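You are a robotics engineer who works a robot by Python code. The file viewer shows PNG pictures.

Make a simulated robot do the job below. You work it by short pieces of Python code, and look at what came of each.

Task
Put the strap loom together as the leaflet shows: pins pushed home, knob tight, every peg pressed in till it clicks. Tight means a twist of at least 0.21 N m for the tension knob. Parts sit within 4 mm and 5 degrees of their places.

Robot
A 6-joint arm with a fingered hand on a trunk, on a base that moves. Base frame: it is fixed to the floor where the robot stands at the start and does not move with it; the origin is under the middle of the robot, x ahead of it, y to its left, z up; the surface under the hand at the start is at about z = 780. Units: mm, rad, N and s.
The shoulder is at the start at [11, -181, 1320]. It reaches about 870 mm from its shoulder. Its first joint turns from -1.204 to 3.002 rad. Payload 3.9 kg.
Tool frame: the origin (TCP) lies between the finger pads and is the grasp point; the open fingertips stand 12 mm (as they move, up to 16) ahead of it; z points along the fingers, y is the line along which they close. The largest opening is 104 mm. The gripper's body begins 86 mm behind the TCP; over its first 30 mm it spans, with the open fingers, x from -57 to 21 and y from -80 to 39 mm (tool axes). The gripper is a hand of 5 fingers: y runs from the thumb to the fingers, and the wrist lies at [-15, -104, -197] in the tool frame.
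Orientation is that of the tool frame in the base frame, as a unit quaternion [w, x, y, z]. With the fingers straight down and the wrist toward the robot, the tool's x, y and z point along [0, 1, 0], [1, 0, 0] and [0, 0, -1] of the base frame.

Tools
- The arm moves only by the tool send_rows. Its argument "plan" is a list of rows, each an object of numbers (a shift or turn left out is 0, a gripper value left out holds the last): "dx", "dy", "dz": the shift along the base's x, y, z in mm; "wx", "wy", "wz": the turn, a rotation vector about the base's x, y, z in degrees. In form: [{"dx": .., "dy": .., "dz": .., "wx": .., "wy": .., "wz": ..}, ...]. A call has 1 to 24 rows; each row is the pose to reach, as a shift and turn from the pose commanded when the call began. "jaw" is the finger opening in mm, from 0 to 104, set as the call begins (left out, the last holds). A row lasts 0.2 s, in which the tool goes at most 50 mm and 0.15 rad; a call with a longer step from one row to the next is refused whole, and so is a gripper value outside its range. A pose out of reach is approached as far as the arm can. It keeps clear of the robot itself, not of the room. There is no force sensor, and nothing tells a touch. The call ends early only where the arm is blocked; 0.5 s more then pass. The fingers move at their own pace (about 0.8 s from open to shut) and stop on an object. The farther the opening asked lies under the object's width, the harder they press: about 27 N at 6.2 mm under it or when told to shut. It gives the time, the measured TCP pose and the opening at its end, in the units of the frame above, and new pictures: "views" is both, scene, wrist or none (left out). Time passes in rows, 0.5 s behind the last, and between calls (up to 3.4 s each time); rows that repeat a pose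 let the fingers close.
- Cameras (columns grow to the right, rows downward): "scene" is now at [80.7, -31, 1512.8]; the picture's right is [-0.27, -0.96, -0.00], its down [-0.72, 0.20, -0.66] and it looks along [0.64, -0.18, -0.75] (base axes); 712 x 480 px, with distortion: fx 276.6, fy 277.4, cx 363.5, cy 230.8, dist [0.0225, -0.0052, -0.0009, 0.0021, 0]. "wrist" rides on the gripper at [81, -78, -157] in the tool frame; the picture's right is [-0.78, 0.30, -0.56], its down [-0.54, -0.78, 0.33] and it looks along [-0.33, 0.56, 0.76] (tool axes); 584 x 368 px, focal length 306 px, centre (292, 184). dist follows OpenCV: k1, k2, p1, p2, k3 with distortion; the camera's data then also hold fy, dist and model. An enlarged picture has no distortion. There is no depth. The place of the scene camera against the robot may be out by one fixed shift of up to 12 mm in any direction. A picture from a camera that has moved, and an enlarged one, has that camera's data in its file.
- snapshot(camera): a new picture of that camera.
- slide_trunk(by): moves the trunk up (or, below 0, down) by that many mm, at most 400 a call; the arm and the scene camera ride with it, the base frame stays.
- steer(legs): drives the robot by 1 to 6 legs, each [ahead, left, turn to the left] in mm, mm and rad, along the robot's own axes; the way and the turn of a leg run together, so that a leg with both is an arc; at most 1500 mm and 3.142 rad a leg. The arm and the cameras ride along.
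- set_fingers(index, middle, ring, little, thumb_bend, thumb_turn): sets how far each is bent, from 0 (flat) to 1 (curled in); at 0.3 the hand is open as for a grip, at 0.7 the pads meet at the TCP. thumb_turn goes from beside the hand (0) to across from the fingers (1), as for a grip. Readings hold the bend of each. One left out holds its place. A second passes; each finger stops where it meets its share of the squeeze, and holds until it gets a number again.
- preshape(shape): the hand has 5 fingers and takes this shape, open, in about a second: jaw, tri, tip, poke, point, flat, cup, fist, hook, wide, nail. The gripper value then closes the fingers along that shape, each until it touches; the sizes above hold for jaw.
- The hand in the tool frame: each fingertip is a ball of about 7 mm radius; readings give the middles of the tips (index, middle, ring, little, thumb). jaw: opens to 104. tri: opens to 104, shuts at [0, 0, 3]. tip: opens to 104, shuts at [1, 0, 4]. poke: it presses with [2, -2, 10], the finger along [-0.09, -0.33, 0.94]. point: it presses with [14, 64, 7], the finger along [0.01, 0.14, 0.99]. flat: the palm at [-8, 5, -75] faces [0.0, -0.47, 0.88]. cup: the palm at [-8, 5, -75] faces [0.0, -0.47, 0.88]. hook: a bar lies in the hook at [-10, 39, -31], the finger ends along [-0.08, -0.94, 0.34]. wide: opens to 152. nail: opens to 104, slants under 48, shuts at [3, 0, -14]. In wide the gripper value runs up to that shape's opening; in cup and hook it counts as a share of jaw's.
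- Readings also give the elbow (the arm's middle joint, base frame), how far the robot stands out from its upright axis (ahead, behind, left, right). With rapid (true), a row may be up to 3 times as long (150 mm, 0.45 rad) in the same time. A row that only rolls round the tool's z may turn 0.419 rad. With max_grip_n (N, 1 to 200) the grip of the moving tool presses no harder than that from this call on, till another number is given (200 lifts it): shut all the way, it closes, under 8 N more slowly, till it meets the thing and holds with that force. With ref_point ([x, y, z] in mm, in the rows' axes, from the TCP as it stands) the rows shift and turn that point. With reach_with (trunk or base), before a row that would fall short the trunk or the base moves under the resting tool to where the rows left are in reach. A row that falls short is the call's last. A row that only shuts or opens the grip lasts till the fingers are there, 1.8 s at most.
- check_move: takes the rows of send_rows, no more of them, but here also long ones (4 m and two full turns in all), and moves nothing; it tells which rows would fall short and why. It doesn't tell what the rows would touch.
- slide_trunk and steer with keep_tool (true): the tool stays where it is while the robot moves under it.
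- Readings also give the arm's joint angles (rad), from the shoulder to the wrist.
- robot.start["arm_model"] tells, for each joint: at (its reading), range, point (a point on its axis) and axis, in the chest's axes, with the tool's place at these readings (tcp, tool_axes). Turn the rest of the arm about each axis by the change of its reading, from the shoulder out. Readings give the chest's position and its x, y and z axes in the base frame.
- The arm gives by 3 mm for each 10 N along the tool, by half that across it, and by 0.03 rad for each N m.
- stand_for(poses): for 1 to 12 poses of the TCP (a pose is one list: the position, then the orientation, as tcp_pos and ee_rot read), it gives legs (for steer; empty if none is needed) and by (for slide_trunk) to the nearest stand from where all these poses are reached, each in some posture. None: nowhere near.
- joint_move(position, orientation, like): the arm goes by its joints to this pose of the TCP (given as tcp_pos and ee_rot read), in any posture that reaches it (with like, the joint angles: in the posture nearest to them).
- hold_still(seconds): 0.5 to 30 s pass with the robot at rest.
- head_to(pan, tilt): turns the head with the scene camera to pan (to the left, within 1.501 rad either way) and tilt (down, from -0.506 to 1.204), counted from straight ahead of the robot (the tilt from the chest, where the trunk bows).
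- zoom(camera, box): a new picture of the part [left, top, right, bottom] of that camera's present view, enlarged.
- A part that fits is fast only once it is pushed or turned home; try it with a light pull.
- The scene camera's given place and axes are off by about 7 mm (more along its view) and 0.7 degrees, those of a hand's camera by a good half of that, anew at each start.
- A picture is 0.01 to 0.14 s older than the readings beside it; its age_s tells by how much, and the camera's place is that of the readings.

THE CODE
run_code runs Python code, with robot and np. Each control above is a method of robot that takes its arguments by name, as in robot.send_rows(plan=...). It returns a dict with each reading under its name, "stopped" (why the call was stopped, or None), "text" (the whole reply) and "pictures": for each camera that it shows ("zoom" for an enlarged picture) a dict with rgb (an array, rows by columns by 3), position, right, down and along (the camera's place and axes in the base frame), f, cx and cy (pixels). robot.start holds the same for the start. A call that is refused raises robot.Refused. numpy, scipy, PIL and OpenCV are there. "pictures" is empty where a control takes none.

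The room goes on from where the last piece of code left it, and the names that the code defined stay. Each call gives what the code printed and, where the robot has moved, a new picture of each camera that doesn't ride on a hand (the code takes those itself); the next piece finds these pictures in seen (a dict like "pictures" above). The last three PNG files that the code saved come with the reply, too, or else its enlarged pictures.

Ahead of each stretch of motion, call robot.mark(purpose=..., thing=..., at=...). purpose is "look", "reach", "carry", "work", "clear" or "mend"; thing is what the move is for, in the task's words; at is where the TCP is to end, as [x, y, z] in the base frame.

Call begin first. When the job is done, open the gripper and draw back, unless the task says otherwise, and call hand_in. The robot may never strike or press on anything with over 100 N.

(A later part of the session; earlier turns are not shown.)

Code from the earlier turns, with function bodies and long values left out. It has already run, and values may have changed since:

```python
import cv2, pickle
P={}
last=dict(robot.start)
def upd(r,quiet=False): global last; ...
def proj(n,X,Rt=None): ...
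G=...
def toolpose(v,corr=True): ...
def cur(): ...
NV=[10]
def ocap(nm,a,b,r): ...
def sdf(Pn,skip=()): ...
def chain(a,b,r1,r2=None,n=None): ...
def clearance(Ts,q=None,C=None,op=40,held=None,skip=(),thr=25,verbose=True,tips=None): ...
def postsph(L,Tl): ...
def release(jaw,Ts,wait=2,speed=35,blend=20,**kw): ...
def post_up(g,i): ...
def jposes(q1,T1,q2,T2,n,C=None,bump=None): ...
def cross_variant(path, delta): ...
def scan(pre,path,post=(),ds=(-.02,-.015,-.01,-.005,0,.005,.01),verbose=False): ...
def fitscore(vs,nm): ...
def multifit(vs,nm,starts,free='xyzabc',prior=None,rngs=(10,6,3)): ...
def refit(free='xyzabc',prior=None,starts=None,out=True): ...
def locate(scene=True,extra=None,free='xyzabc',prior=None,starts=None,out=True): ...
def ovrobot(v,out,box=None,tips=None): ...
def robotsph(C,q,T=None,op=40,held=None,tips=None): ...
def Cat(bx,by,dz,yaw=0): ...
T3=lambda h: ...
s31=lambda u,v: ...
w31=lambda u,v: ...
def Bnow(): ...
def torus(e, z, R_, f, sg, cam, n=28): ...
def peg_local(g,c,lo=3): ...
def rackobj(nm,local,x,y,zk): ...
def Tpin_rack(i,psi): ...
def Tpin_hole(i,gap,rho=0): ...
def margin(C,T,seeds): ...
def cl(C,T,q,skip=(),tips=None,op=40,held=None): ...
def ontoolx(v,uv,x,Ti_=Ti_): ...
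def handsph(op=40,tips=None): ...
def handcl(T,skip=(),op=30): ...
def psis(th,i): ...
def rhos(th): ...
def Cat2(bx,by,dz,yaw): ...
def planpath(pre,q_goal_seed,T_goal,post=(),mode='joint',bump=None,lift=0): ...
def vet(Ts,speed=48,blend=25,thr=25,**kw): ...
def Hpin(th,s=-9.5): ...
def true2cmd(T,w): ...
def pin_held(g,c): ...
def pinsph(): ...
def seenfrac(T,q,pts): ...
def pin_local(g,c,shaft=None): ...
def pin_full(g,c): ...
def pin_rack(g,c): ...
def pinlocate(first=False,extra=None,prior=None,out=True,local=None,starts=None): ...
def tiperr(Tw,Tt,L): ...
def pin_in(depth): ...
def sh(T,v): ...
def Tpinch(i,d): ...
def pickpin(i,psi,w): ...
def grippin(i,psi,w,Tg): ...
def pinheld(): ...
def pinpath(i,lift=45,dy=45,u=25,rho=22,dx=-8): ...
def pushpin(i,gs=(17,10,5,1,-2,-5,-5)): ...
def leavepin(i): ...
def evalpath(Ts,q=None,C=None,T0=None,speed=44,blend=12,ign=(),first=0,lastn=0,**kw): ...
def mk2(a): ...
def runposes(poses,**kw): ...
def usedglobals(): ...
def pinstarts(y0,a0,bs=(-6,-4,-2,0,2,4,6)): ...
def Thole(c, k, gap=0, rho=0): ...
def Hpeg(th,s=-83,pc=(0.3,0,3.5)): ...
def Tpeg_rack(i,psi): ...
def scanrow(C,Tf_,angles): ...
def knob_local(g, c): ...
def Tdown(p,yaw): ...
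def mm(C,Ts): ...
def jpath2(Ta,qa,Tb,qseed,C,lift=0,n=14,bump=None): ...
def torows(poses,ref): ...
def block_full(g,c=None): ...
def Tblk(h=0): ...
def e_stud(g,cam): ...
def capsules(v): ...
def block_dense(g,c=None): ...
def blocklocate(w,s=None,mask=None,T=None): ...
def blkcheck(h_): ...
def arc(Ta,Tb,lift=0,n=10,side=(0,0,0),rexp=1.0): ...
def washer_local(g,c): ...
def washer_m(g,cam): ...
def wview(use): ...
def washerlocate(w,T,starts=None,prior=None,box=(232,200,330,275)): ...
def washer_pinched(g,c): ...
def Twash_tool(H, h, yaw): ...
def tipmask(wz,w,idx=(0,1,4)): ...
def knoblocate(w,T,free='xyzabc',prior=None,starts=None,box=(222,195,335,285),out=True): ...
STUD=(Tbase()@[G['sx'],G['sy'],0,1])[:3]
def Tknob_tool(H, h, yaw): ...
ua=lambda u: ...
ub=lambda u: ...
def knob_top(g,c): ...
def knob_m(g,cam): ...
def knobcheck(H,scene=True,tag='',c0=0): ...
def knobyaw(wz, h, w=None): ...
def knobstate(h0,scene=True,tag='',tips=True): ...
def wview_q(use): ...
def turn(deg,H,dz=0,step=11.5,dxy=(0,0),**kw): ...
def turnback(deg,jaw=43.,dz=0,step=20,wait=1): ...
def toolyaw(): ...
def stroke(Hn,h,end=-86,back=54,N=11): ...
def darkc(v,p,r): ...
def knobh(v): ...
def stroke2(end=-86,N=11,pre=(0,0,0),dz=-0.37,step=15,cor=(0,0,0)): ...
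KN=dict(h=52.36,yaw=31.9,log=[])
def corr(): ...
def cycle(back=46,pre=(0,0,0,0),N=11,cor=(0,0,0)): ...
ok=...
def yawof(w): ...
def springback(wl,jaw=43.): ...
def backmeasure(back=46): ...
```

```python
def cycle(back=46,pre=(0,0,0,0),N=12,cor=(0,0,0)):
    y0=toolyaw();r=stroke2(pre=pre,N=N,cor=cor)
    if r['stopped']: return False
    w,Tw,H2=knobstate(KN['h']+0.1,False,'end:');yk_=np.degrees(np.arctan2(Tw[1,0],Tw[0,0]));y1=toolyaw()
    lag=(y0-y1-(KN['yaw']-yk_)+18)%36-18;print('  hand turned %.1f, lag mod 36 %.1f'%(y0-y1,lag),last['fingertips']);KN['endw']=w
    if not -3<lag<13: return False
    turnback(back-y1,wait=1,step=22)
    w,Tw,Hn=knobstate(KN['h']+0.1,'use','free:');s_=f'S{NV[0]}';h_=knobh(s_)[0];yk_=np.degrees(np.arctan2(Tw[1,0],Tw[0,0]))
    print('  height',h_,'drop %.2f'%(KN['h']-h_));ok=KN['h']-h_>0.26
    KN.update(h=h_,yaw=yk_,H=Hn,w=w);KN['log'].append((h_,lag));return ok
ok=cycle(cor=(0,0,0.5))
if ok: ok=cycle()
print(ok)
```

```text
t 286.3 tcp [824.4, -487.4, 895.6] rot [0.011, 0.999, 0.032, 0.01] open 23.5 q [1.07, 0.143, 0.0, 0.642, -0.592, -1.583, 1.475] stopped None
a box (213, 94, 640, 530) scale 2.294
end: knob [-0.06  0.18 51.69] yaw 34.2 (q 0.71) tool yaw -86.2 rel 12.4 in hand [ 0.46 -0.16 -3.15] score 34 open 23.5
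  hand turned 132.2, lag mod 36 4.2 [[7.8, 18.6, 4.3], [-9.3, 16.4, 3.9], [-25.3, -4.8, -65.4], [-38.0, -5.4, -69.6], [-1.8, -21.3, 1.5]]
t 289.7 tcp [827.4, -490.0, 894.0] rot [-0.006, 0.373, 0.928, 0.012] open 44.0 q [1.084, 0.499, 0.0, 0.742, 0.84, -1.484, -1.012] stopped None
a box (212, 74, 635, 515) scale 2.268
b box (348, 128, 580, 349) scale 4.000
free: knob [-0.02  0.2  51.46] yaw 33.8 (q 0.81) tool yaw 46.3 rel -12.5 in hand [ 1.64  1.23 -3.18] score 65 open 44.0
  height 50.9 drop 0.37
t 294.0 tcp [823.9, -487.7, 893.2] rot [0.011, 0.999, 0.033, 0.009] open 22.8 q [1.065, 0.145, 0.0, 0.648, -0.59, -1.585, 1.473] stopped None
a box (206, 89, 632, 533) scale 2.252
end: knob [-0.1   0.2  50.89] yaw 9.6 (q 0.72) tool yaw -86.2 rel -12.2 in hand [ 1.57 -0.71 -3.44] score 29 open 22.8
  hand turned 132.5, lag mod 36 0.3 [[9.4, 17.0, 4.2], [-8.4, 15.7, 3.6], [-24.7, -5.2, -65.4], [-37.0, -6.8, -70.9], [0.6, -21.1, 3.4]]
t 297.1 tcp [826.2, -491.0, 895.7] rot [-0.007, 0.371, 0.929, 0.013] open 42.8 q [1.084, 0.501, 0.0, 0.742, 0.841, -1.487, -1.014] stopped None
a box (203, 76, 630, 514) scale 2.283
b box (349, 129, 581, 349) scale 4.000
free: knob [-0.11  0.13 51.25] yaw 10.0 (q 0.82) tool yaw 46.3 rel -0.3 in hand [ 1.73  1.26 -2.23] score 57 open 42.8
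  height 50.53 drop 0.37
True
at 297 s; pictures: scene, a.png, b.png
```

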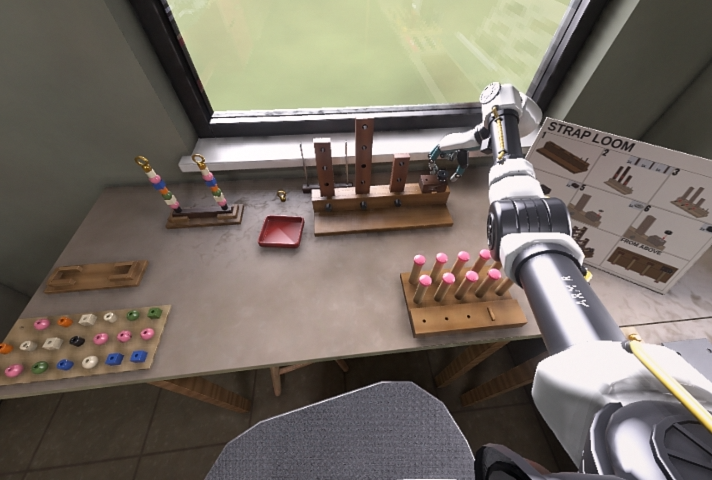

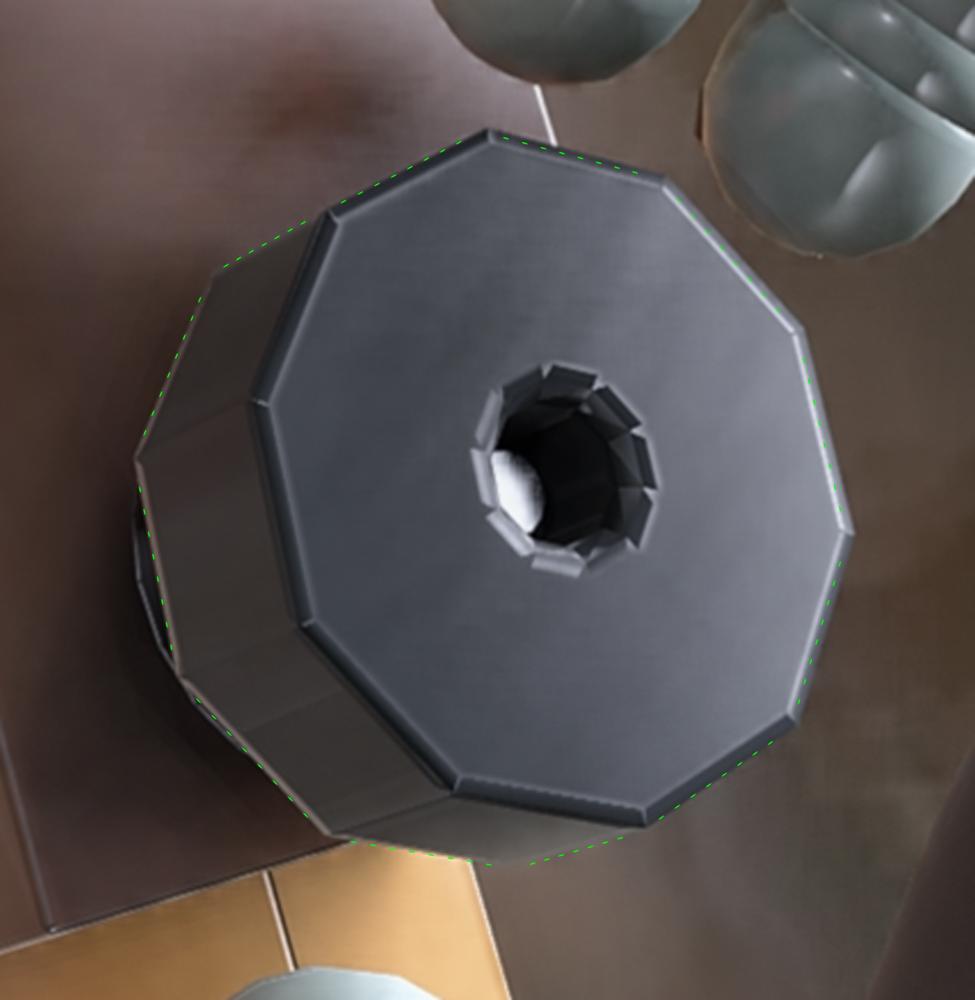

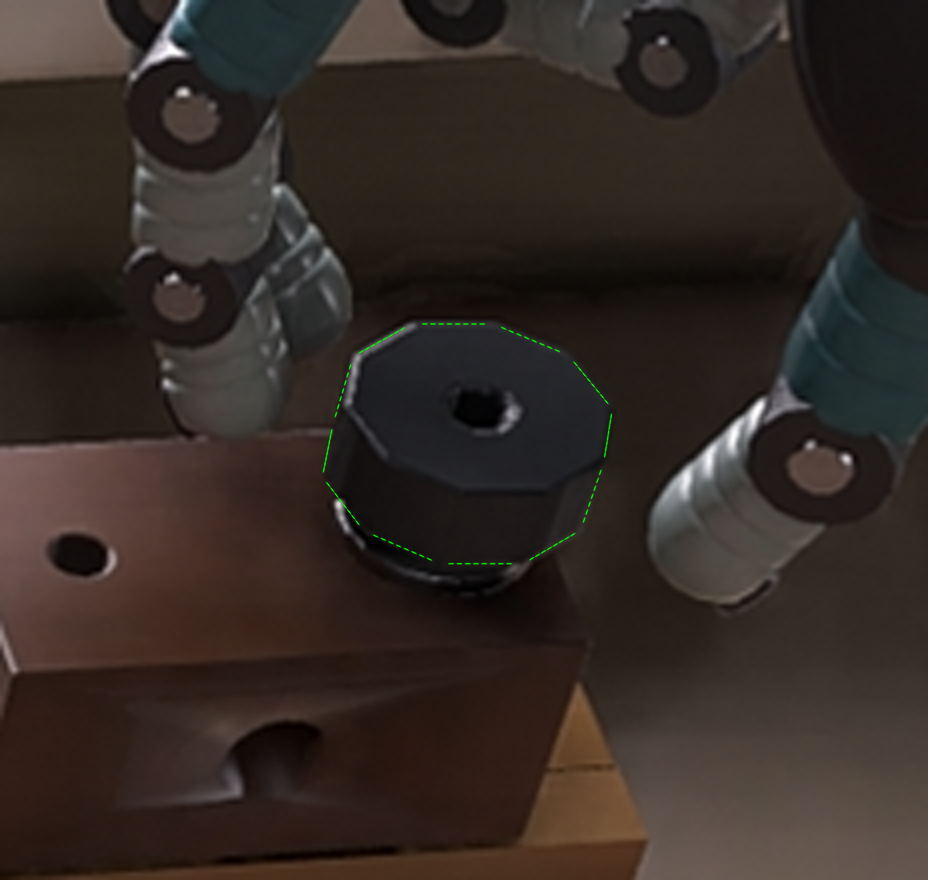

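```python
import inspect
print(KN)
print(cur())
```

```text
{'h': np.float64(50.53), 'yaw': np.float64(9.971736907958986), 'log': [(np.float64(51.97), np.float64(5.045785341437579)), (np.float64(51.61), np.float64(7.316122495330717)), (np.float64(50.9), np.float64(4.159043459105646)), (np.float64(50.53), np.float64(0.3478788063451077))], 'H': array([[-0.593,  0.805,  0.021,  1.727],
       [ 0.805,  0.592,  0.019,  1.264],
       [ 0.003,  0.028, -1.   , -2.229],
       [ 0.   ,  0.   ,  0.   ,  1.   ]]), 'w': 'W127', 'endw': 'W126'}
[[  -0.724    0.69    -0.002  825.373]
 [   0.689    0.724    0.027 -490.656]
 [   0.02     0.018   -1.     895.053]
 [   0.       0.       0.       1.   ]]
at 297 s; pictures: none, as the robot has not moved
```

```python
robot.mark(purpose='work',thing='tension knob',at=[826,-491,895])
ok=cycle(N=12);print(ok,KN)
```

```text
t 301.0 tcp [824.1, -488.5, 896.0] rot [0.014, 0.999, 0.03, 0.011] open 20.0 q [1.068, 0.141, 0.0, 0.646, -0.597, -1.587, 1.484] stopped None
a box (204, 96, 631, 534) scale 2.283
end: knob [-0.06  0.13 50.8 ] yaw 22.7 (q 0.69) tool yaw -86.6 rel 1.4 in hand [ 0.69 -0.52 -1.92] score 31 open 20.0
  hand turned 133.0, lag mod 36 1.8 [[9.4, 16.5, 5.8], [-10.0, 15.5, 3.8], [-25.5, -4.3, -64.7], [-37.0, -4.9, -70.0], [-2.6, -20.8, 3.4]]
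t 304.3 tcp [825.5, -490.2, 894.5] rot [-0.005, 0.369, 0.929, 0.012] open 43.0 q [1.073, 0.503, 0.0, 0.757, 0.845, -1.491, -1.012] stopped None
a box (215, 67, 639, 499) scale 2.315
b box (348, 129, 580, 350) scale 4.000
free: knob [-0.09  0.19 50.84] yaw 21.9 (q 0.83) tool yaw 46.6 rel 11.4 in hand [ 1.11  3.06 -2.32] score 52 open 43.0
  height 50.18 drop 0.35
True {'h': np.float64(50.18), 'yaw': np.float64(21.939445495605472), 'log': [(np.float64(51.97), np.float64(5.045785341437579)), (np.float64(51.61), np.float64(7.316122495330717)), (np.float64(50.9), np.float64(4.159043459105646)), (np.float64(50.53), np.float64(0.3478788063451077)), (np.float64(50.18), np.float64(1.764315073252618))], 'H': array([[-0.417,  0.909,  0.017,  1.11 ],
       [ 0.909,  0.417,  0.019,  3.06 ],
       [ 0.01 ,  0.023, -1.   , -2.316],
       [ 0.   ,  0.   ,  0.   ,  1.   ]]), 'w': 'W130', 'endw': 'W129'}
at 304 s; pictures: scene, a.png, b.png
```

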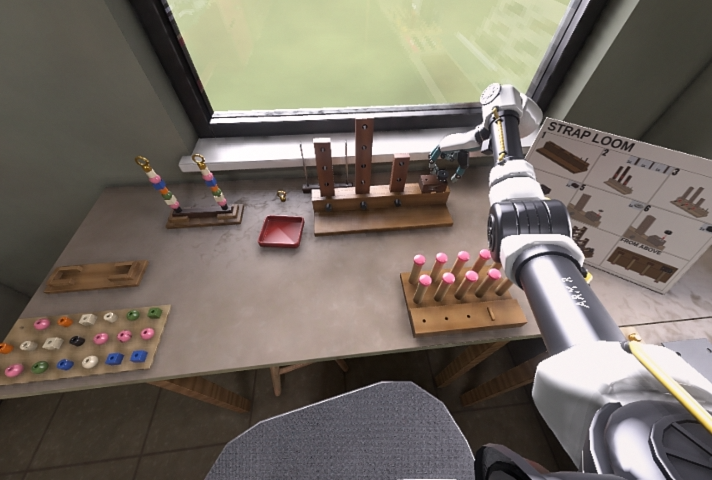

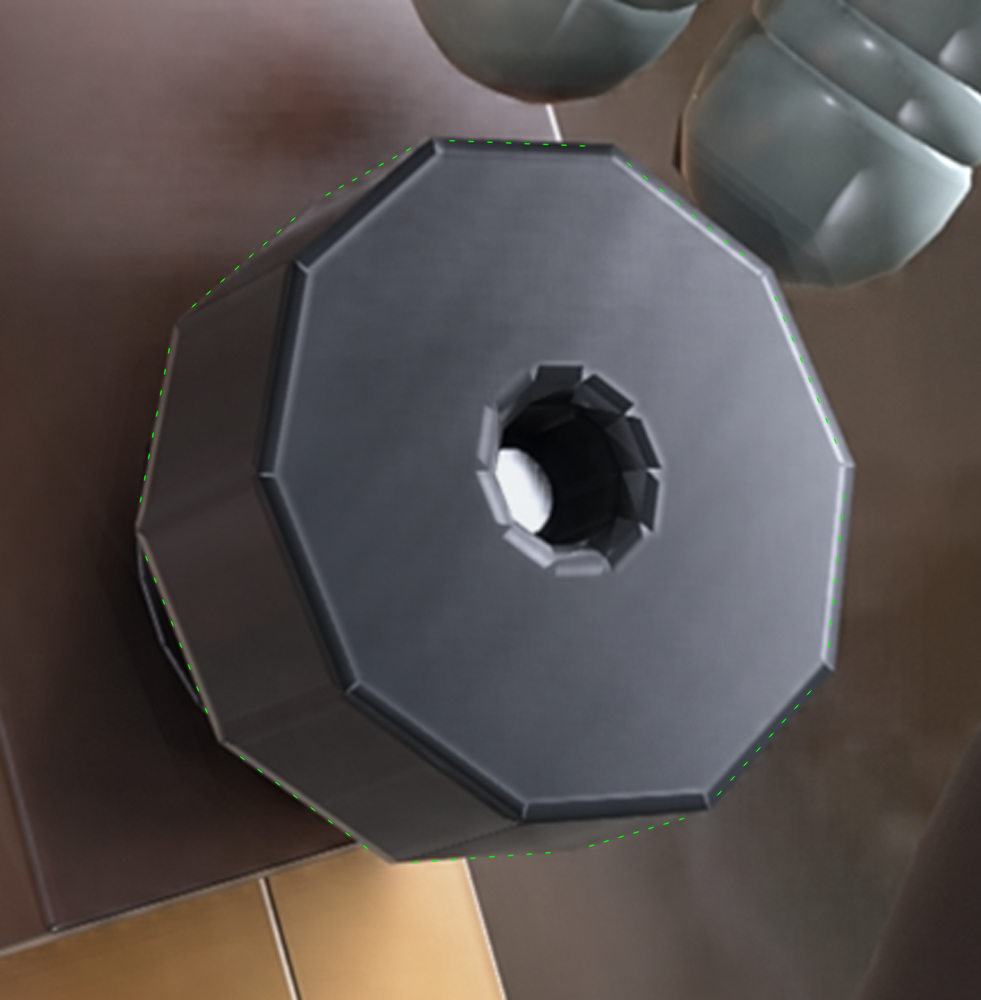

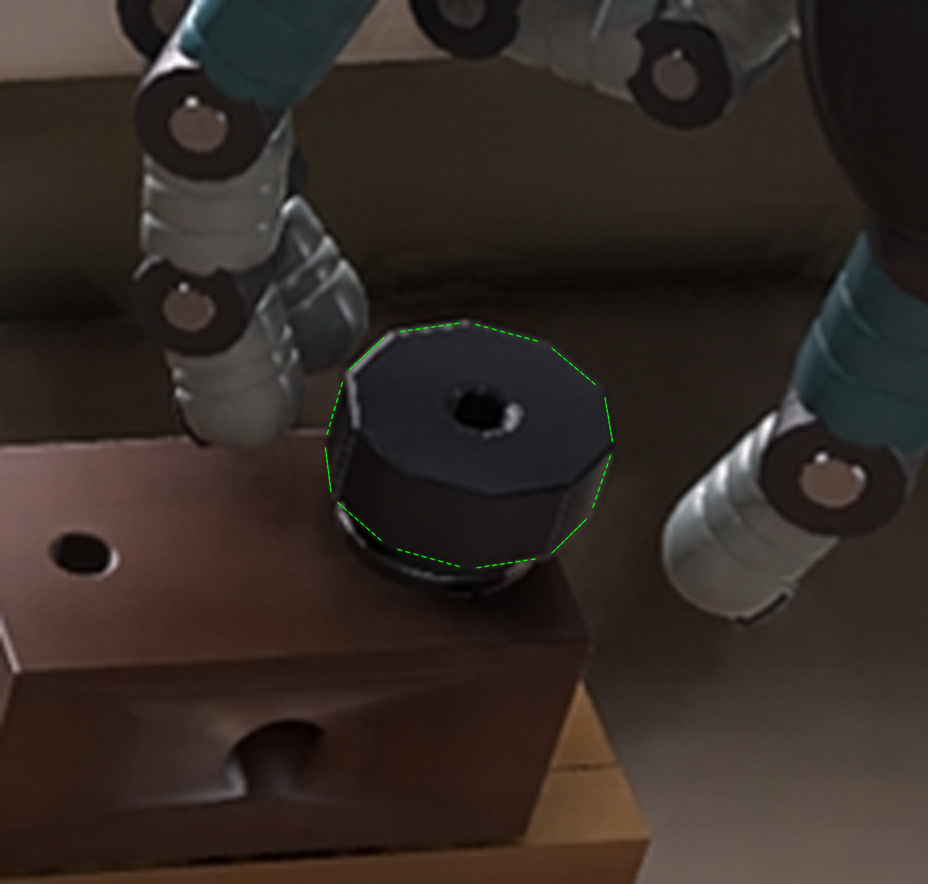

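```python
robot.mark(purpose='work',thing='tension knob',at=[826,-491,895])
ok=cycle(N=13);print(ok,KN['h'],KN['yaw'])
```

```text
t 308.4 tcp [824.9, -487.6, 893.5] rot [0.01, 0.999, 0.03, 0.009] open 23.8 q [1.073, 0.143, 0.0, 0.632, -0.588, -1.581, 1.484] stopped None
a box (218, 90, 644, 525) scale 2.299
end: knob [-0.03  0.15 50.55] yaw 33.8 (q 0.75) tool yaw -86.6 rel 12.4 in hand [ 0.07  0.55 -3.07] score 30 open 23.8
  hand turned 133.2, lag mod 36 1.0 [[8.4, 17.7, 3.1], [-10.0, 17.0, 4.0], [-24.7, -4.1, -64.8], [-36.5, -5.2, -70.5], [-1.6, -20.2, 3.1]]
t 311.8 tcp [825.4, -490.1, 892.8] rot [-0.005, 0.372, 0.928, 0.013] open 43.2 q [1.077, 0.501, 0.0, 0.75, 0.843, -1.484, -1.012] stopped None
a box (215, 70, 637, 509) scale 2.278
b box (348, 130, 580, 350) scale 4.000
free: knob [-0.09  0.09 50.41] yaw 33.3 (q 0.82) tool yaw 46.3 rel -13.0 in hand [ 1.43  2.01 -3.  ] score 64 open 43.2
  height 49.81 drop 0.37
True 49.81 33.27133941650391
at 312 s; pictures: scene, a.png, b.png
```

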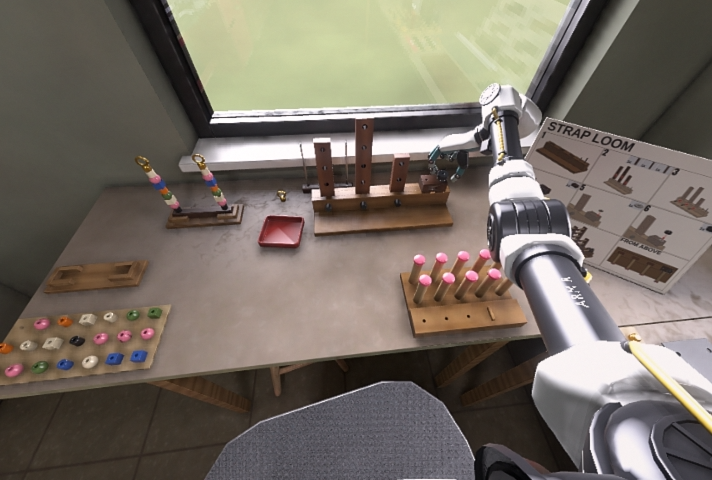

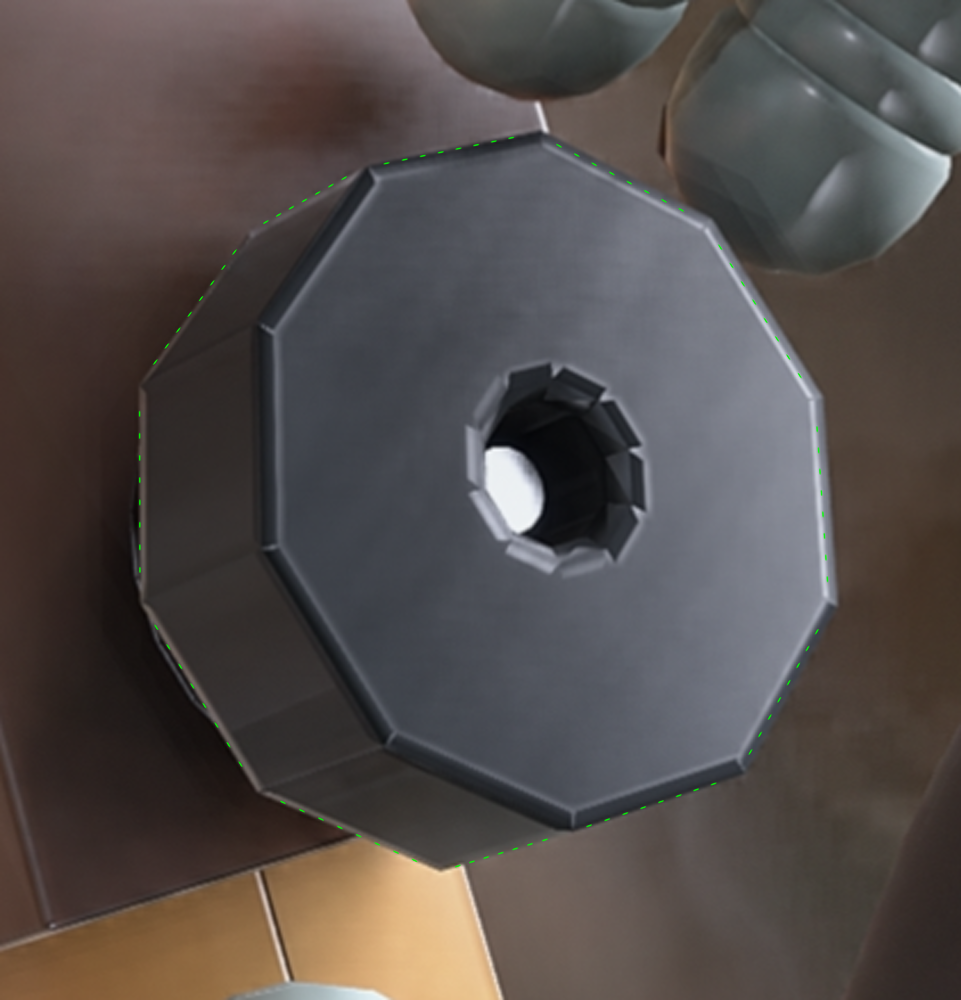

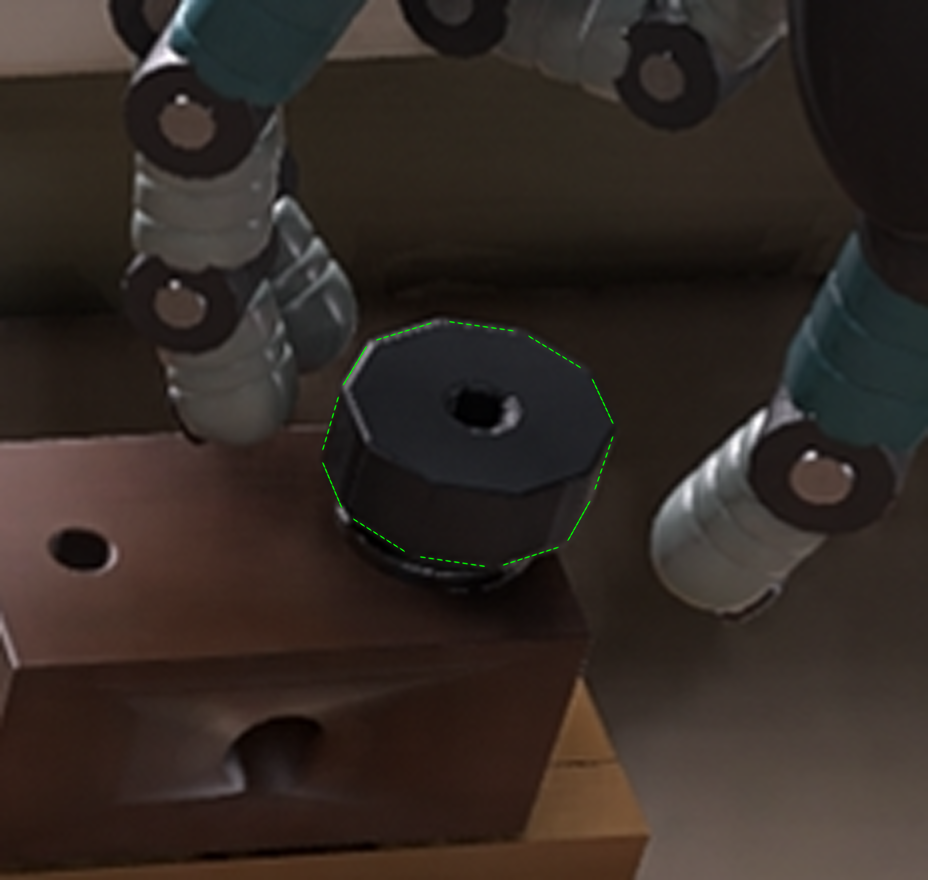

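```python
robot.mark(purpose='work',thing='tension knob',at=[826,-491,894])
ok=cycle(N=13,cor=(0,0,0.8));print(ok,KN['h'],KN['yaw'])
```

```text
t 315.7 tcp [825.9, -488.0, 894.6] rot [0.011, 0.999, 0.034, 0.009] open 23.4 q [1.072, 0.141, 0.0, 0.635, -0.593, -1.58, 1.477] stopped None
a box (219, 95, 643, 535) scale 2.273
end: knob [-0.06  0.15 50.35] yaw 13.7 (q 0.69) tool yaw -86.1 rel -8.3 in hand [-0.6   0.21 -2.2 ] score 34 open 23.4
  hand turned 132.4, lag mod 36 4.7 [[7.6, 18.4, 3.9], [-9.2, 17.4, 3.5], [-24.4, -3.9, -65.4], [-37.3, -6.3, -70.5], [-1.0, -20.7, 2.6]]
t 318.7 tcp [825.2, -490.9, 895.0] rot [-0.005, 0.371, 0.928, 0.014] open 43.7 q [1.072, 0.504, 0.0, 0.761, 0.848, -1.489, -1.007] stopped None
a box (208, 75, 632, 509) scale 2.304
b box (349, 131, 580, 351) scale 4.000
free: knob [-0.12 -0.02 50.02] yaw 12.8 (q 0.81) tool yaw 46.3 rel 2.4 in hand [ 1.01  2.18 -1.2 ] score 55 open 43.7
  height 49.47 drop 0.34
True 49.47 12.770286560058594
at 319 s; pictures: scene, a.png, b.png
```

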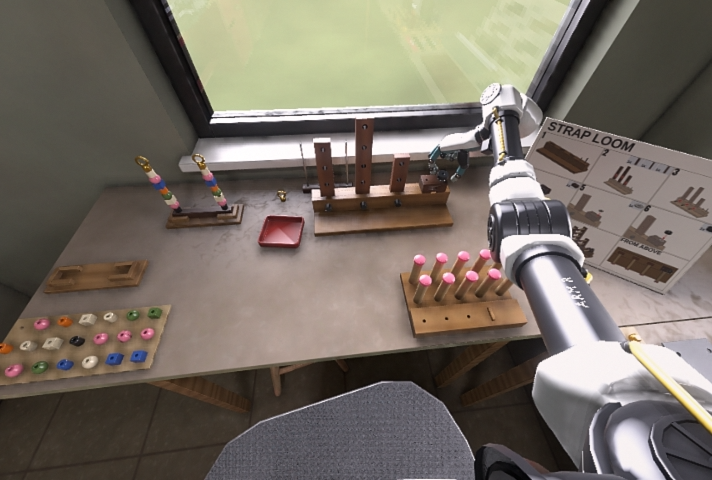

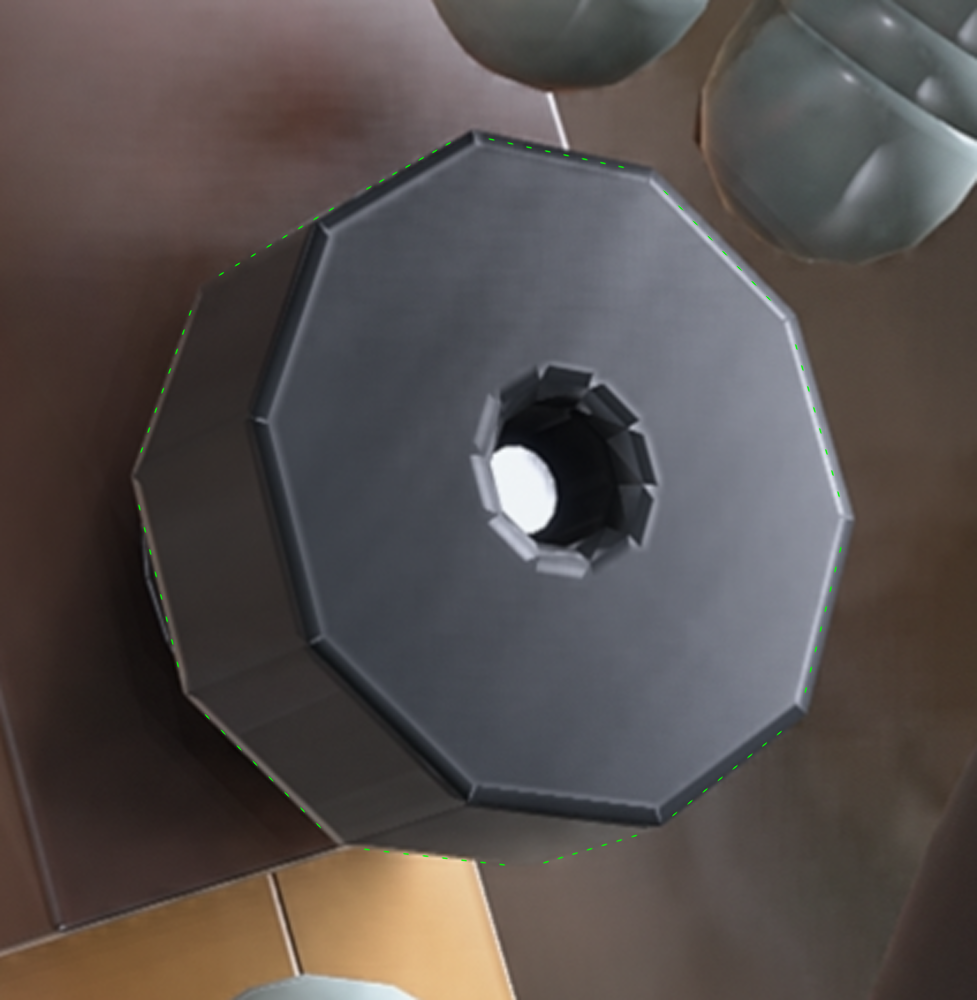

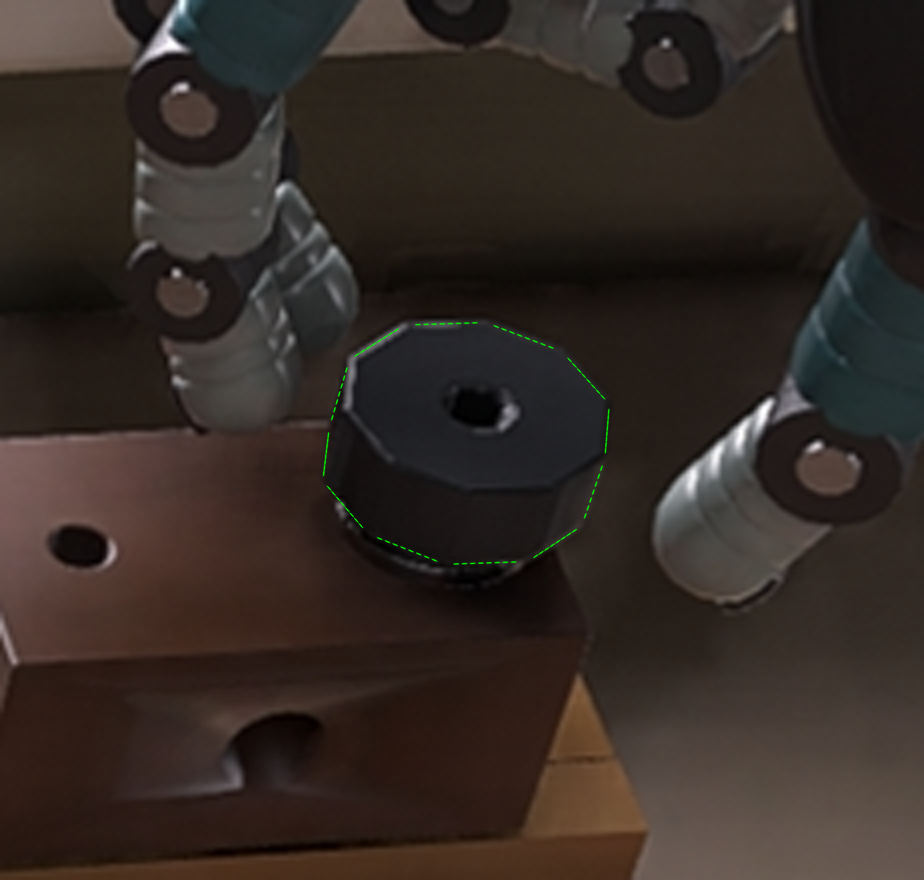

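```python
s_=f'S{NV[0]}'
u=proj(s_,STUD+[0,0,38]);print(u,G, STUD)
im=P[s_]['rgb'].astype(np.float32)
c=im[int(u[1])-55:int(u[1])+35,int(u[0])-55:int(u[0])+55]
c=np.clip((c/255)**0.5*330,0,255).astype(np.uint8)
from PIL import Image
Image.fromarray(cv2.resize(c,None,fx=9,fy=9,interpolation=cv2.INTER_CUBIC)).save('a.png')
```

```text
: 0.0, 'fW72_x': -0.009790889269131797, 'fW72_y': -0.022561197201837697, 'fW72_z': 0.04063527191438754, 'fW72_a': -0.4937172937613179, 'fW72_b': -0.5962938130249509, 'fW72_c': 0.0, 'fW73_x': 0.001831566388633009, 'fW73_y': 0.0011578389399608444, 'fW73_z': -1.2782540674156369, 'fW73_a': 0.024363792639108033, 'fW73_b': -0.01085862494207412, 'fW73_c': 0.0, 'pinh2_x': 0.0, 'pinh2_y': 0.16615019545650583, 'pinh2_z': -0.9346499990604267, 'pinh2_a': 0.0, 'pinh2_b': 0.0, 'pinh2_c': 0.0, 'wr': 11.92, 'wt': 3.0, 'wi': 4.3, 'nR': 15.988041579920784, 'nh': 11.363581710524771, 'nhub': 5.0, 'nhr': 7.5, 'ni': 3.465723724685793, 'washer_x': -0.03777165934029416, 'washer_y': -0.13989362475631198, 'washer_z': 0.1564588039056469, 'washer_a': -12.27657567844643, 'washer_b': -6.166893538795176, 'washer_c': 0.0, 'knob_x': 0.4649949180584012, 'knob_y': -0.10327664481764534, 'knob_z': -0.10285899055530688, 'knob_a': 0.0, 'knob_b': 0.0, 'knob_c': -1.2640090291831398, 'kpx': 0.0, 'kpz': 15.8, 'kpr': 6.2, 'blockT_x': 0.07855888636076729, 'blockT_y': 0.1711163721872628, 'blockT_z': 0.0, 'blockT_a': 0.0, 'blockT_b': 0.0, 'blockT_c': 0.05784654326727357, 'fW77_x': -0.48887132458830473, 'fW77_y': -0.8434405636572243, 'fW77_z': 0.0, 'fW77_a': 0.0, 'fW77_b': 0.0, 'fW77_c': -2.1970015577819857, 'fW78_x': 0.8037618788792648, 'fW78_y': 1.3657633738059254, 'fW78_z': -1.1881065778720405, 'fW78_a': -0.6831134859372838, 'fW78_b': 1.3217820067492851, 'fW78_c': 1.0938552271441524, 'sx':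 22.15, 'fW79_x': -0.1505290272139351, 'fW79_y': -0.4096552816323762, 'fW79_z': 0.15933961514656442, 'fW79_a': 0.14135554382271312, 'fW79_b': -0.09180662413010057, 'fW79_c': -0.4369959132997864, 'blockT2_x': 0.10238614645591144, 'blockT2_y': -0.06847923308966705, 'blockT2_z': 0.0, 'blockT2_a': 0.0, 'blockT2_b': 0.0, 'blockT2_c': 0.0259011612725884, 'fW79z_x': 0.11950405846170051, 'fW79z_y': -0.19924739994908927, 'fW79z_z': 0.08247568132903034, 'fW79z_a': 0.08280581767467965, 'fW79z_b': 0.02724207784079922, 'fW79z_c': -0.01140055503070653, 'fW80z_x': -0.24402189202003002, 'fW80z_y': 0.08844090485544867, 'fW80z_z': -0.3038891058979497, 'fW80z_a': -0.13780340383122067, 'fW80z_b': 0.08369135755176485, 'fW80z_c': -0.7702612336862633, 'fW81z_x': 0.04373590147868022, 'fW81z_y': -0.16510403612229524, 'fW81z_z': 0.26862013284218, 'fW81z_a': 0.27379858949120556, 'fW81z_b': -0.3835314414982708, 'fW81z_c': -0.2349345929154183, 'fW82z_x': -0.04111219562085208, 'fW82z_y': 0.0023432964168491207, 'fW82z_z': 0.01796848117002155, 'fW82z_a': -0.17170344587300584, 'fW82z_b': 0.20320954873702307, 'fW82z_c': -0.28818223942222165, 'blockP_x': -0.39263915832643387, 'blockP_y': -0.7486812149168385, 'blockP_z': 0.17901702636804576, 'blockP_a': -0.3923470905858366, 'blockP_b': -0.17568727935505632, 'blockP_c': -0.45911635985856825, 'fW87z_x': 0.11020510457604347, 'fW87z_y': 0.3205972343628073, 'fW87z_z': -0.15620901245949603, 'fW87z_a': 1.5300825405493719, 'fW87z_b': -1.2486558306989874, 'fW87z_c': 0.0, 'fW88z_x': -0.9148497334116361, 'fW88z_y': -0.10977387944334403, 'fW88z_z': -0.20657731436705998, 'fW88z_a': -0.11955879715954026, 'fW88z_b': -0.4640907691307338, 'fW88z_c': 0.0, 'fW89z_x': -0.40239710121457956, 'fW89z_y': -0.06520346240881221, 'fW89z_z': -0.36811650921384165, 'fW89z_a': 0.11577452612092917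, 'fW89z_b': 0.09863872060362773, 'fW89z_c': 0.0, 'fW90z_x': -0.03873126692749262, 'fW90z_y': -0.051854120061445755, 'fW90z_z': -0.00733735459999283, 'fW90z_a': -0.6218539434000142, 'fW90z_b': -1.0239878804867075, 'fW90z_c': 0.0, 'fW92z_x': -0.04381374325325148, 'fW92z_y': -0.037964422877814395, 'fW92z_z': -0.03889386703824344, 'fW92z_a': 0.16527314323198178, 'fW92z_b': 0.11287651662544373, 'fW92z_c': 0.0, 'fW93z_x': -0.007960064177288832, 'fW93z_y': -0.0698564957094295, 'fW93z_z': -0.04134519819412085, 'fW93z_a': -1.3508857040476372, 'fW93z_b': -0.23140578661009256, 'fW93z_c': 0.0, 'washerP_x': 0.10980532771190843, 'washerP_y': 0.706791758332096, 'washerP_z': 0.0, 'washerP_a': 0.0, 'washerP_b': 0.0, 'washerP_c': 0.0, 'fW97z_x': 0.03579195839530992, 'fW97z_y': 1.067263936374451, 'fW97z_z': 0.0, 'fW97z_a': 0.0, 'fW97z_b': 0.0, 'fW97z_c': 3.1198204363145963, 'fW98z_x': 0.26756620939891906, 'fW98z_y': -0.6475118141338653, 'fW98z_z': 0.057158432324648206, 'fW98z_a': 1.3688542242419885, 'fW98z_b': 0.5246415629529616, 'fW98z_c': -0.3715578696837324, 'nc': 0.5, 'nH': 15.8, 'fW100z_x': -0.11876707741164118, 'fW100z_y': 0.02869212059814353, 'fW100z_z': 0.15014480251851678, 'fW100z_a': 0.6574042759393037, 'fW100z_b': -0.006591969034521408, 'fW100z_c': 0.4672581020108384, 'fW102z_x': 0.3516220671472992, 'fW102z_y': 0.15306304867285125, 'fW102z_z': -0.18957349089502656, 'fW102z_a': -0.16028767551135809, 'fW102z_b': 2.4116149737204005, 'fW102z_c': 1.8616118686707275, 'fW104z_x': -0.05692081049073588, 'fW104z_y': 0.28895639808217355, 'fW104z_z': 0.25271667103300216, 'fW104z_a': -0.5503754086094202, 'fW104z_b': 3.027678102016277, 'fW104z_c': 2.3991488400174443, 'fW106z_x': 0.01524922075162387, 'fW106z_y': 0.04755535044780537, 'fW106z_z': -0.28430174253608614, 'fW106z_a': 0.0, 'fW106z_b':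 0.0, 'fW106z_c': 0.0, 'fW108z_x': -0.06302200227297027, 'fW108z_y': 0.180068612971799, 'fW108z_z': -0.4210413461380065, 'fW108z_a': 0.0, 'fW108z_b': 0.0, 'fW108z_c': 0.0, 'fW110z_x': -0.040726040625537495, 'fW110z_y': 0.09041197157344942, 'fW110z_z': 0.0376705634944612, 'fW110z_a': 0.0, 'fW110z_b': 0.0, 'fW110z_c': 0.0, 'fW112z_x': 0.02945936614470737, 'fW112z_y': 0.24174976107387805, 'fW112z_z': -0.19836528901143063, 'fW112z_a': 0.0, 'fW112z_b': 0.0, 'fW112z_c': 0.0, 'fW113z_x': 0.008566876983348027, 'fW113z_y': -0.019558706014365563, 'fW113z_z': 0.18556122309167117, 'fW113z_a': 0.0, 'fW113z_b': 0.0, 'fW113z_c': 0.0, 'fW115z_x': -0.050576849920195975, 'fW115z_y': 0.11262031894731094, 'fW115z_z': 0.1237956627001578, 'fW115z_a': 0.0, 'fW115z_b': 0.0, 'fW115z_c': 0.0, 'fW117z_x': -0.02306191838587065, 'fW117z_y': 0.10200652636154305, 'fW117z_z': 0.14241170930258484, 'fW117z_a': 0.0, 'fW117z_b': 0.0, 'fW117z_c': 0.0, 'fW119z_x': 0.049692401169139866, 'fW119z_y': 0.16798430168092623, 'fW119z_z': -0.09467818476015596, 'fW119z_a': 0.0, 'fW119z_b': 0.0, 'fW119z_c': 0.0, 'fW120z_x': 0.053613449777244034, 'fW120z_y': 0.12948127638802537, 'fW120z_z': 0.267283905618215, 'fW120z_a': 0.0, 'fW120z_b': 0.0, 'fW120z_c': 0.0, 'fW121z_x': -0.016269630853443764, 'fW121z_y': 0.0644445932579624, 'fW121z_z': -0.018579488738004763, 'fW121z_a': 0.0, 'fW121z_b': 0.0, 'fW121z_c': 0.0, 'fW123z_x': 0.05644841962139637, 'fW123z_y': 0.18412470393263108, 'fW123z_z': 0.3223142977856113, 'fW123z_a': 0.0, 'fW123z_b': 0.0, 'fW123z_c': 0.0, 'fW124z_x': 0.08945023404580997, 'fW124z_y': 0.17669674977850708, 'fW124z_z': 0.09056445477633746, 'fW124z_a': 0.0, 'fW124z_b': 0.0, 'fW124z_c': 0.0, 'fW126z_x': -0.0665260148589385, 'fW126z_y': 0.21546337612460195, 'fW126z_z': -0.11051033507978872, 'fW126z_a': 0.0, 'fW126z_b':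 0.0, 'fW126z_c': 0.0, 'fW127z_x': -0.0898246545196101, 'fW127z_y': 0.15275867377675983, 'fW127z_z': 0.25298751421504156, 'fW127z_a': 0.0, 'fW127z_b': 0.0, 'fW127z_c': 0.0, 'fW129z_x': -0.006547354215546605, 'fW129z_y': 0.14586947046930548, 'fW129z_z': 0.16902855331181257, 'fW129z_a': 0.0, 'fW129z_b': 0.0, 'fW129z_c': 0.0, 'fW130z_x': -0.011006050023978784, 'fW130z_y': 0.20405808538025377, 'fW130z_z': 0.21047324217012955, 'fW130z_a': 0.0, 'fW130z_b': 0.0, 'fW130z_c': 0.0, 'fW132z_x': 0.05789496445579577, 'fW132z_y': 0.1444368153528418, 'fW132z_z': 0.27408246461596764, 'fW132z_a': 0.0, 'fW132z_b': 0.0, 'fW132z_c': 0.0, 'fW133z_x': -0.022277123754284013, 'fW133z_y': 0.12514129197530308, 'fW133z_z': 0.1323524309938646, 'fW133z_a': 0.0, 'fW133z_b': 0.0, 'fW133z_c': 0.0, 'fW135z_x': -0.026529806356756003, 'fW135z_y': 0.158784869618455, 'fW135z_z': 0.43725347039362217, 'fW135z_a': 0.0, 'fW135z_b': 0.0, 'fW135z_c': 0.0, 'fW136z_x': -0.12006598673818653, 'fW136z_y': 0.007221536560058959, 'fW136z_z': 0.10952909143979328, 'fW136z_a': 0.0, 'fW136z_b': 0.0, 'fW136z_c': 0.0} [ 826.246 -488.49   846.103]
at 319 s; pictures: a.png
```

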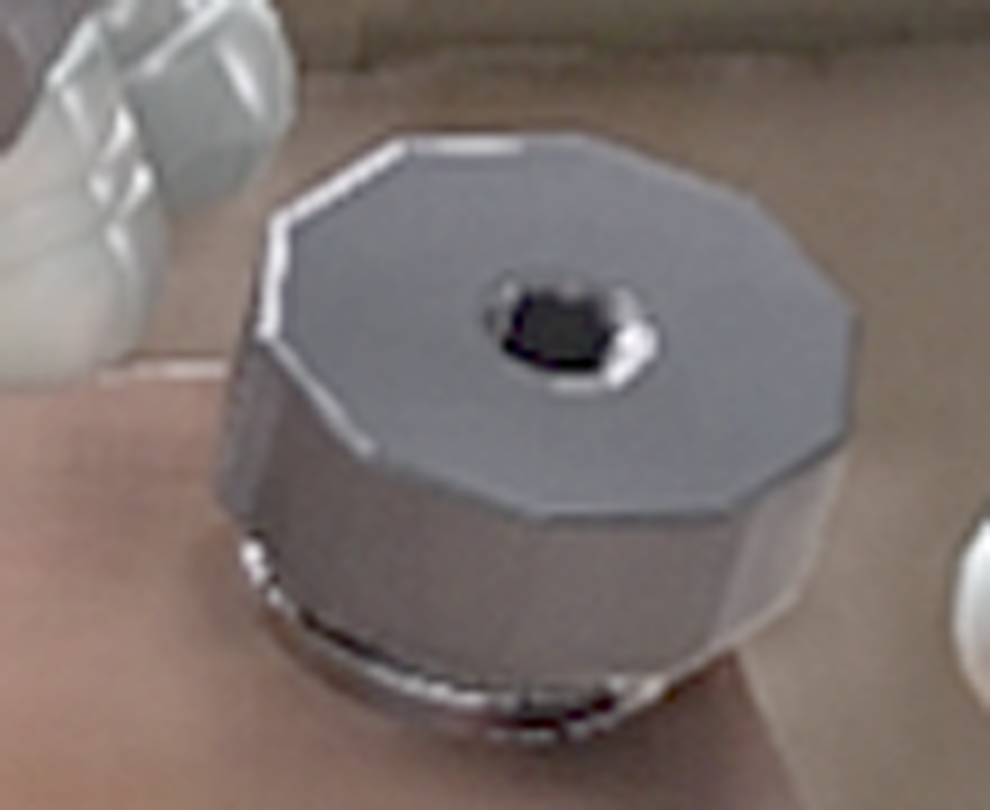

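```python
robot.mark(purpose='work',thing='tension knob',at=[826,-491,894])
ok=cycle(N=13,cor=(0,0,-1.0));print(ok,KN['h'],KN['yaw'])
```

```text
t 321.9 tcp [824.6, -487.9, 893.2] rot [0.013, 0.999, 0.031, 0.011] open 22.9 q [1.066, 0.141, 0.0, 0.641, -0.595, -1.576, 1.485] stopped None
a box (220, 95, 646, 530) scale 2.299
end: knob [ 0.01  0.1  50.23] yaw 32.1 (q 0.69) tool yaw -86.4 rel 10.5 in hand [-0.42  0.29 -2.93] score 29 open 22.9
  hand turned 132.7, lag mod 36 8.1 [[8.1, 18.3, 4.7], [-9.4, 17.6, 2.6], [-24.7, -4.8, -64.8], [-36.8, -6.6, -69.8], [-1.4, -20.5, 2.9]]
t 325.3 tcp [825.8, -490.7, 893.3] rot [-0.006, 0.374, 0.927, 0.013] open 42.7 q [1.073, 0.501, 0.0, 0.754, 0.841, -1.482, -1.005] stopped None
a box (215, 65, 637, 503) scale 2.283
b box (347, 131, 579, 351) scale 4.000
free: knob [-0.01  0.22 49.76] yaw 31.5 (q 0.82) tool yaw 46.1 rel -14.6 in hand [ 1.55  2.49 -3.  ] score 66 open 42.7
  height 49.1 drop 0.37
True 49.1 31.45671463012695
at 325 s; pictures: scene, a.png, b.png
```

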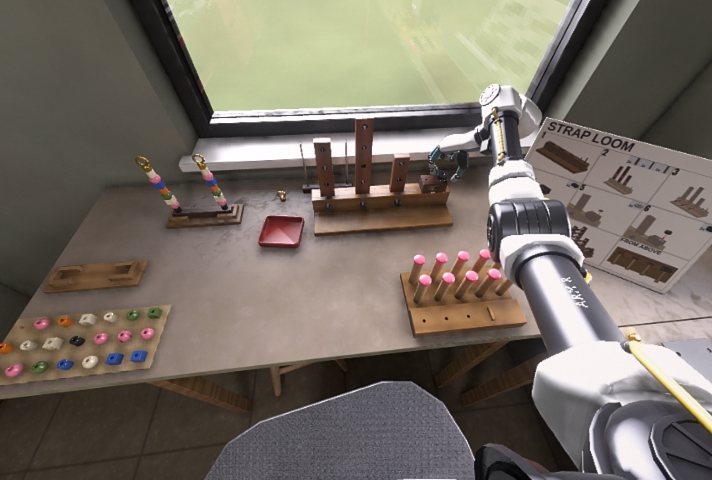

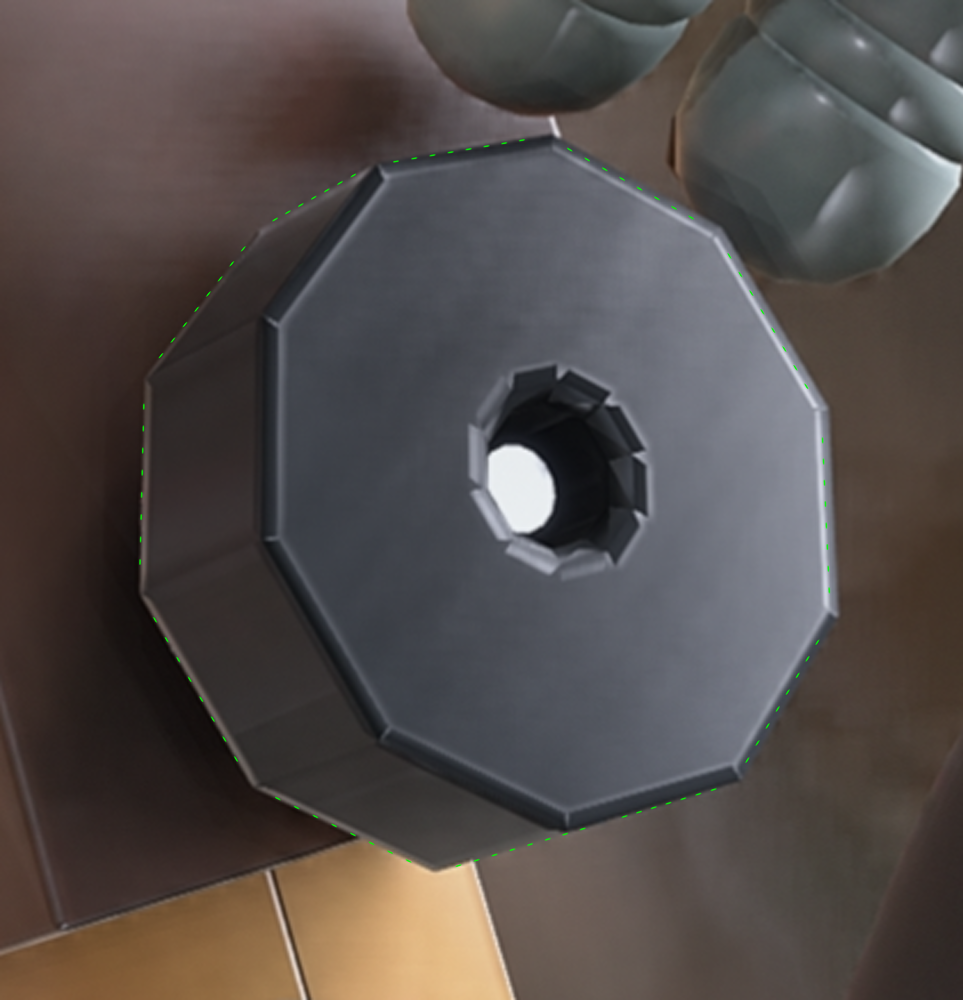

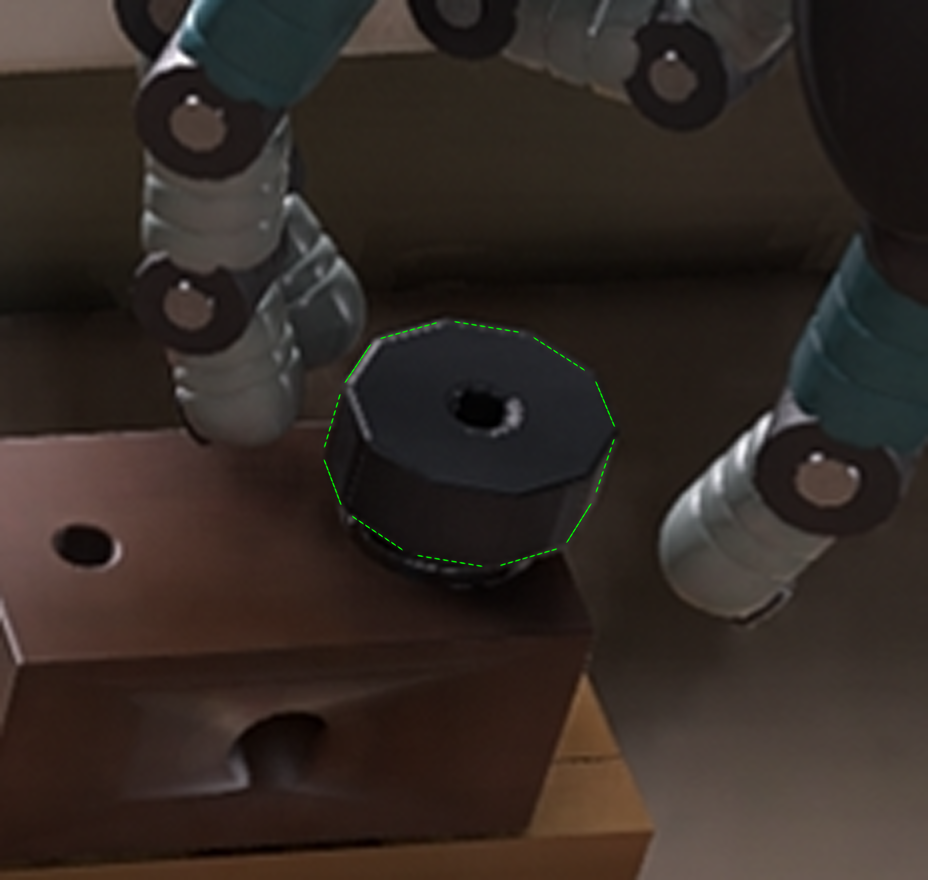

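```python
robot.mark(purpose='work',thing='tension knob',at=[826,-491,893])
ok=cycle(N=13,cor=(0,0,0));print(ok,KN['h'],KN['yaw'])
```

```text
t 329.4 tcp [823.7, -489.0, 892.4] rot [0.01, 0.999, 0.037, 0.012] open 22.0 q [1.058, 0.145, 0.0, 0.656, -0.586, -1.576, 1.47] stopped None
a box (211, 90, 640, 526) scale 2.294
end: knob [-0.1   0.15 49.85] yaw 29.9 (q 0.84) tool yaw -85.7 rel 7.6 in hand [ 0.82 -0.16 -3.39] score 33 open 22.0
  hand turned 131.8, lag mod 36 -13.8 [[9.3, 15.9, 3.9], [-8.9, 15.7, 3.0], [-25.2, -5.3, -66.0], [-36.6, -6.3, -71.0], [-4.6, -18.3, 1.6]]
False 49.1 31.45671463012695
at 329 s; pictures: scene, a.png
```

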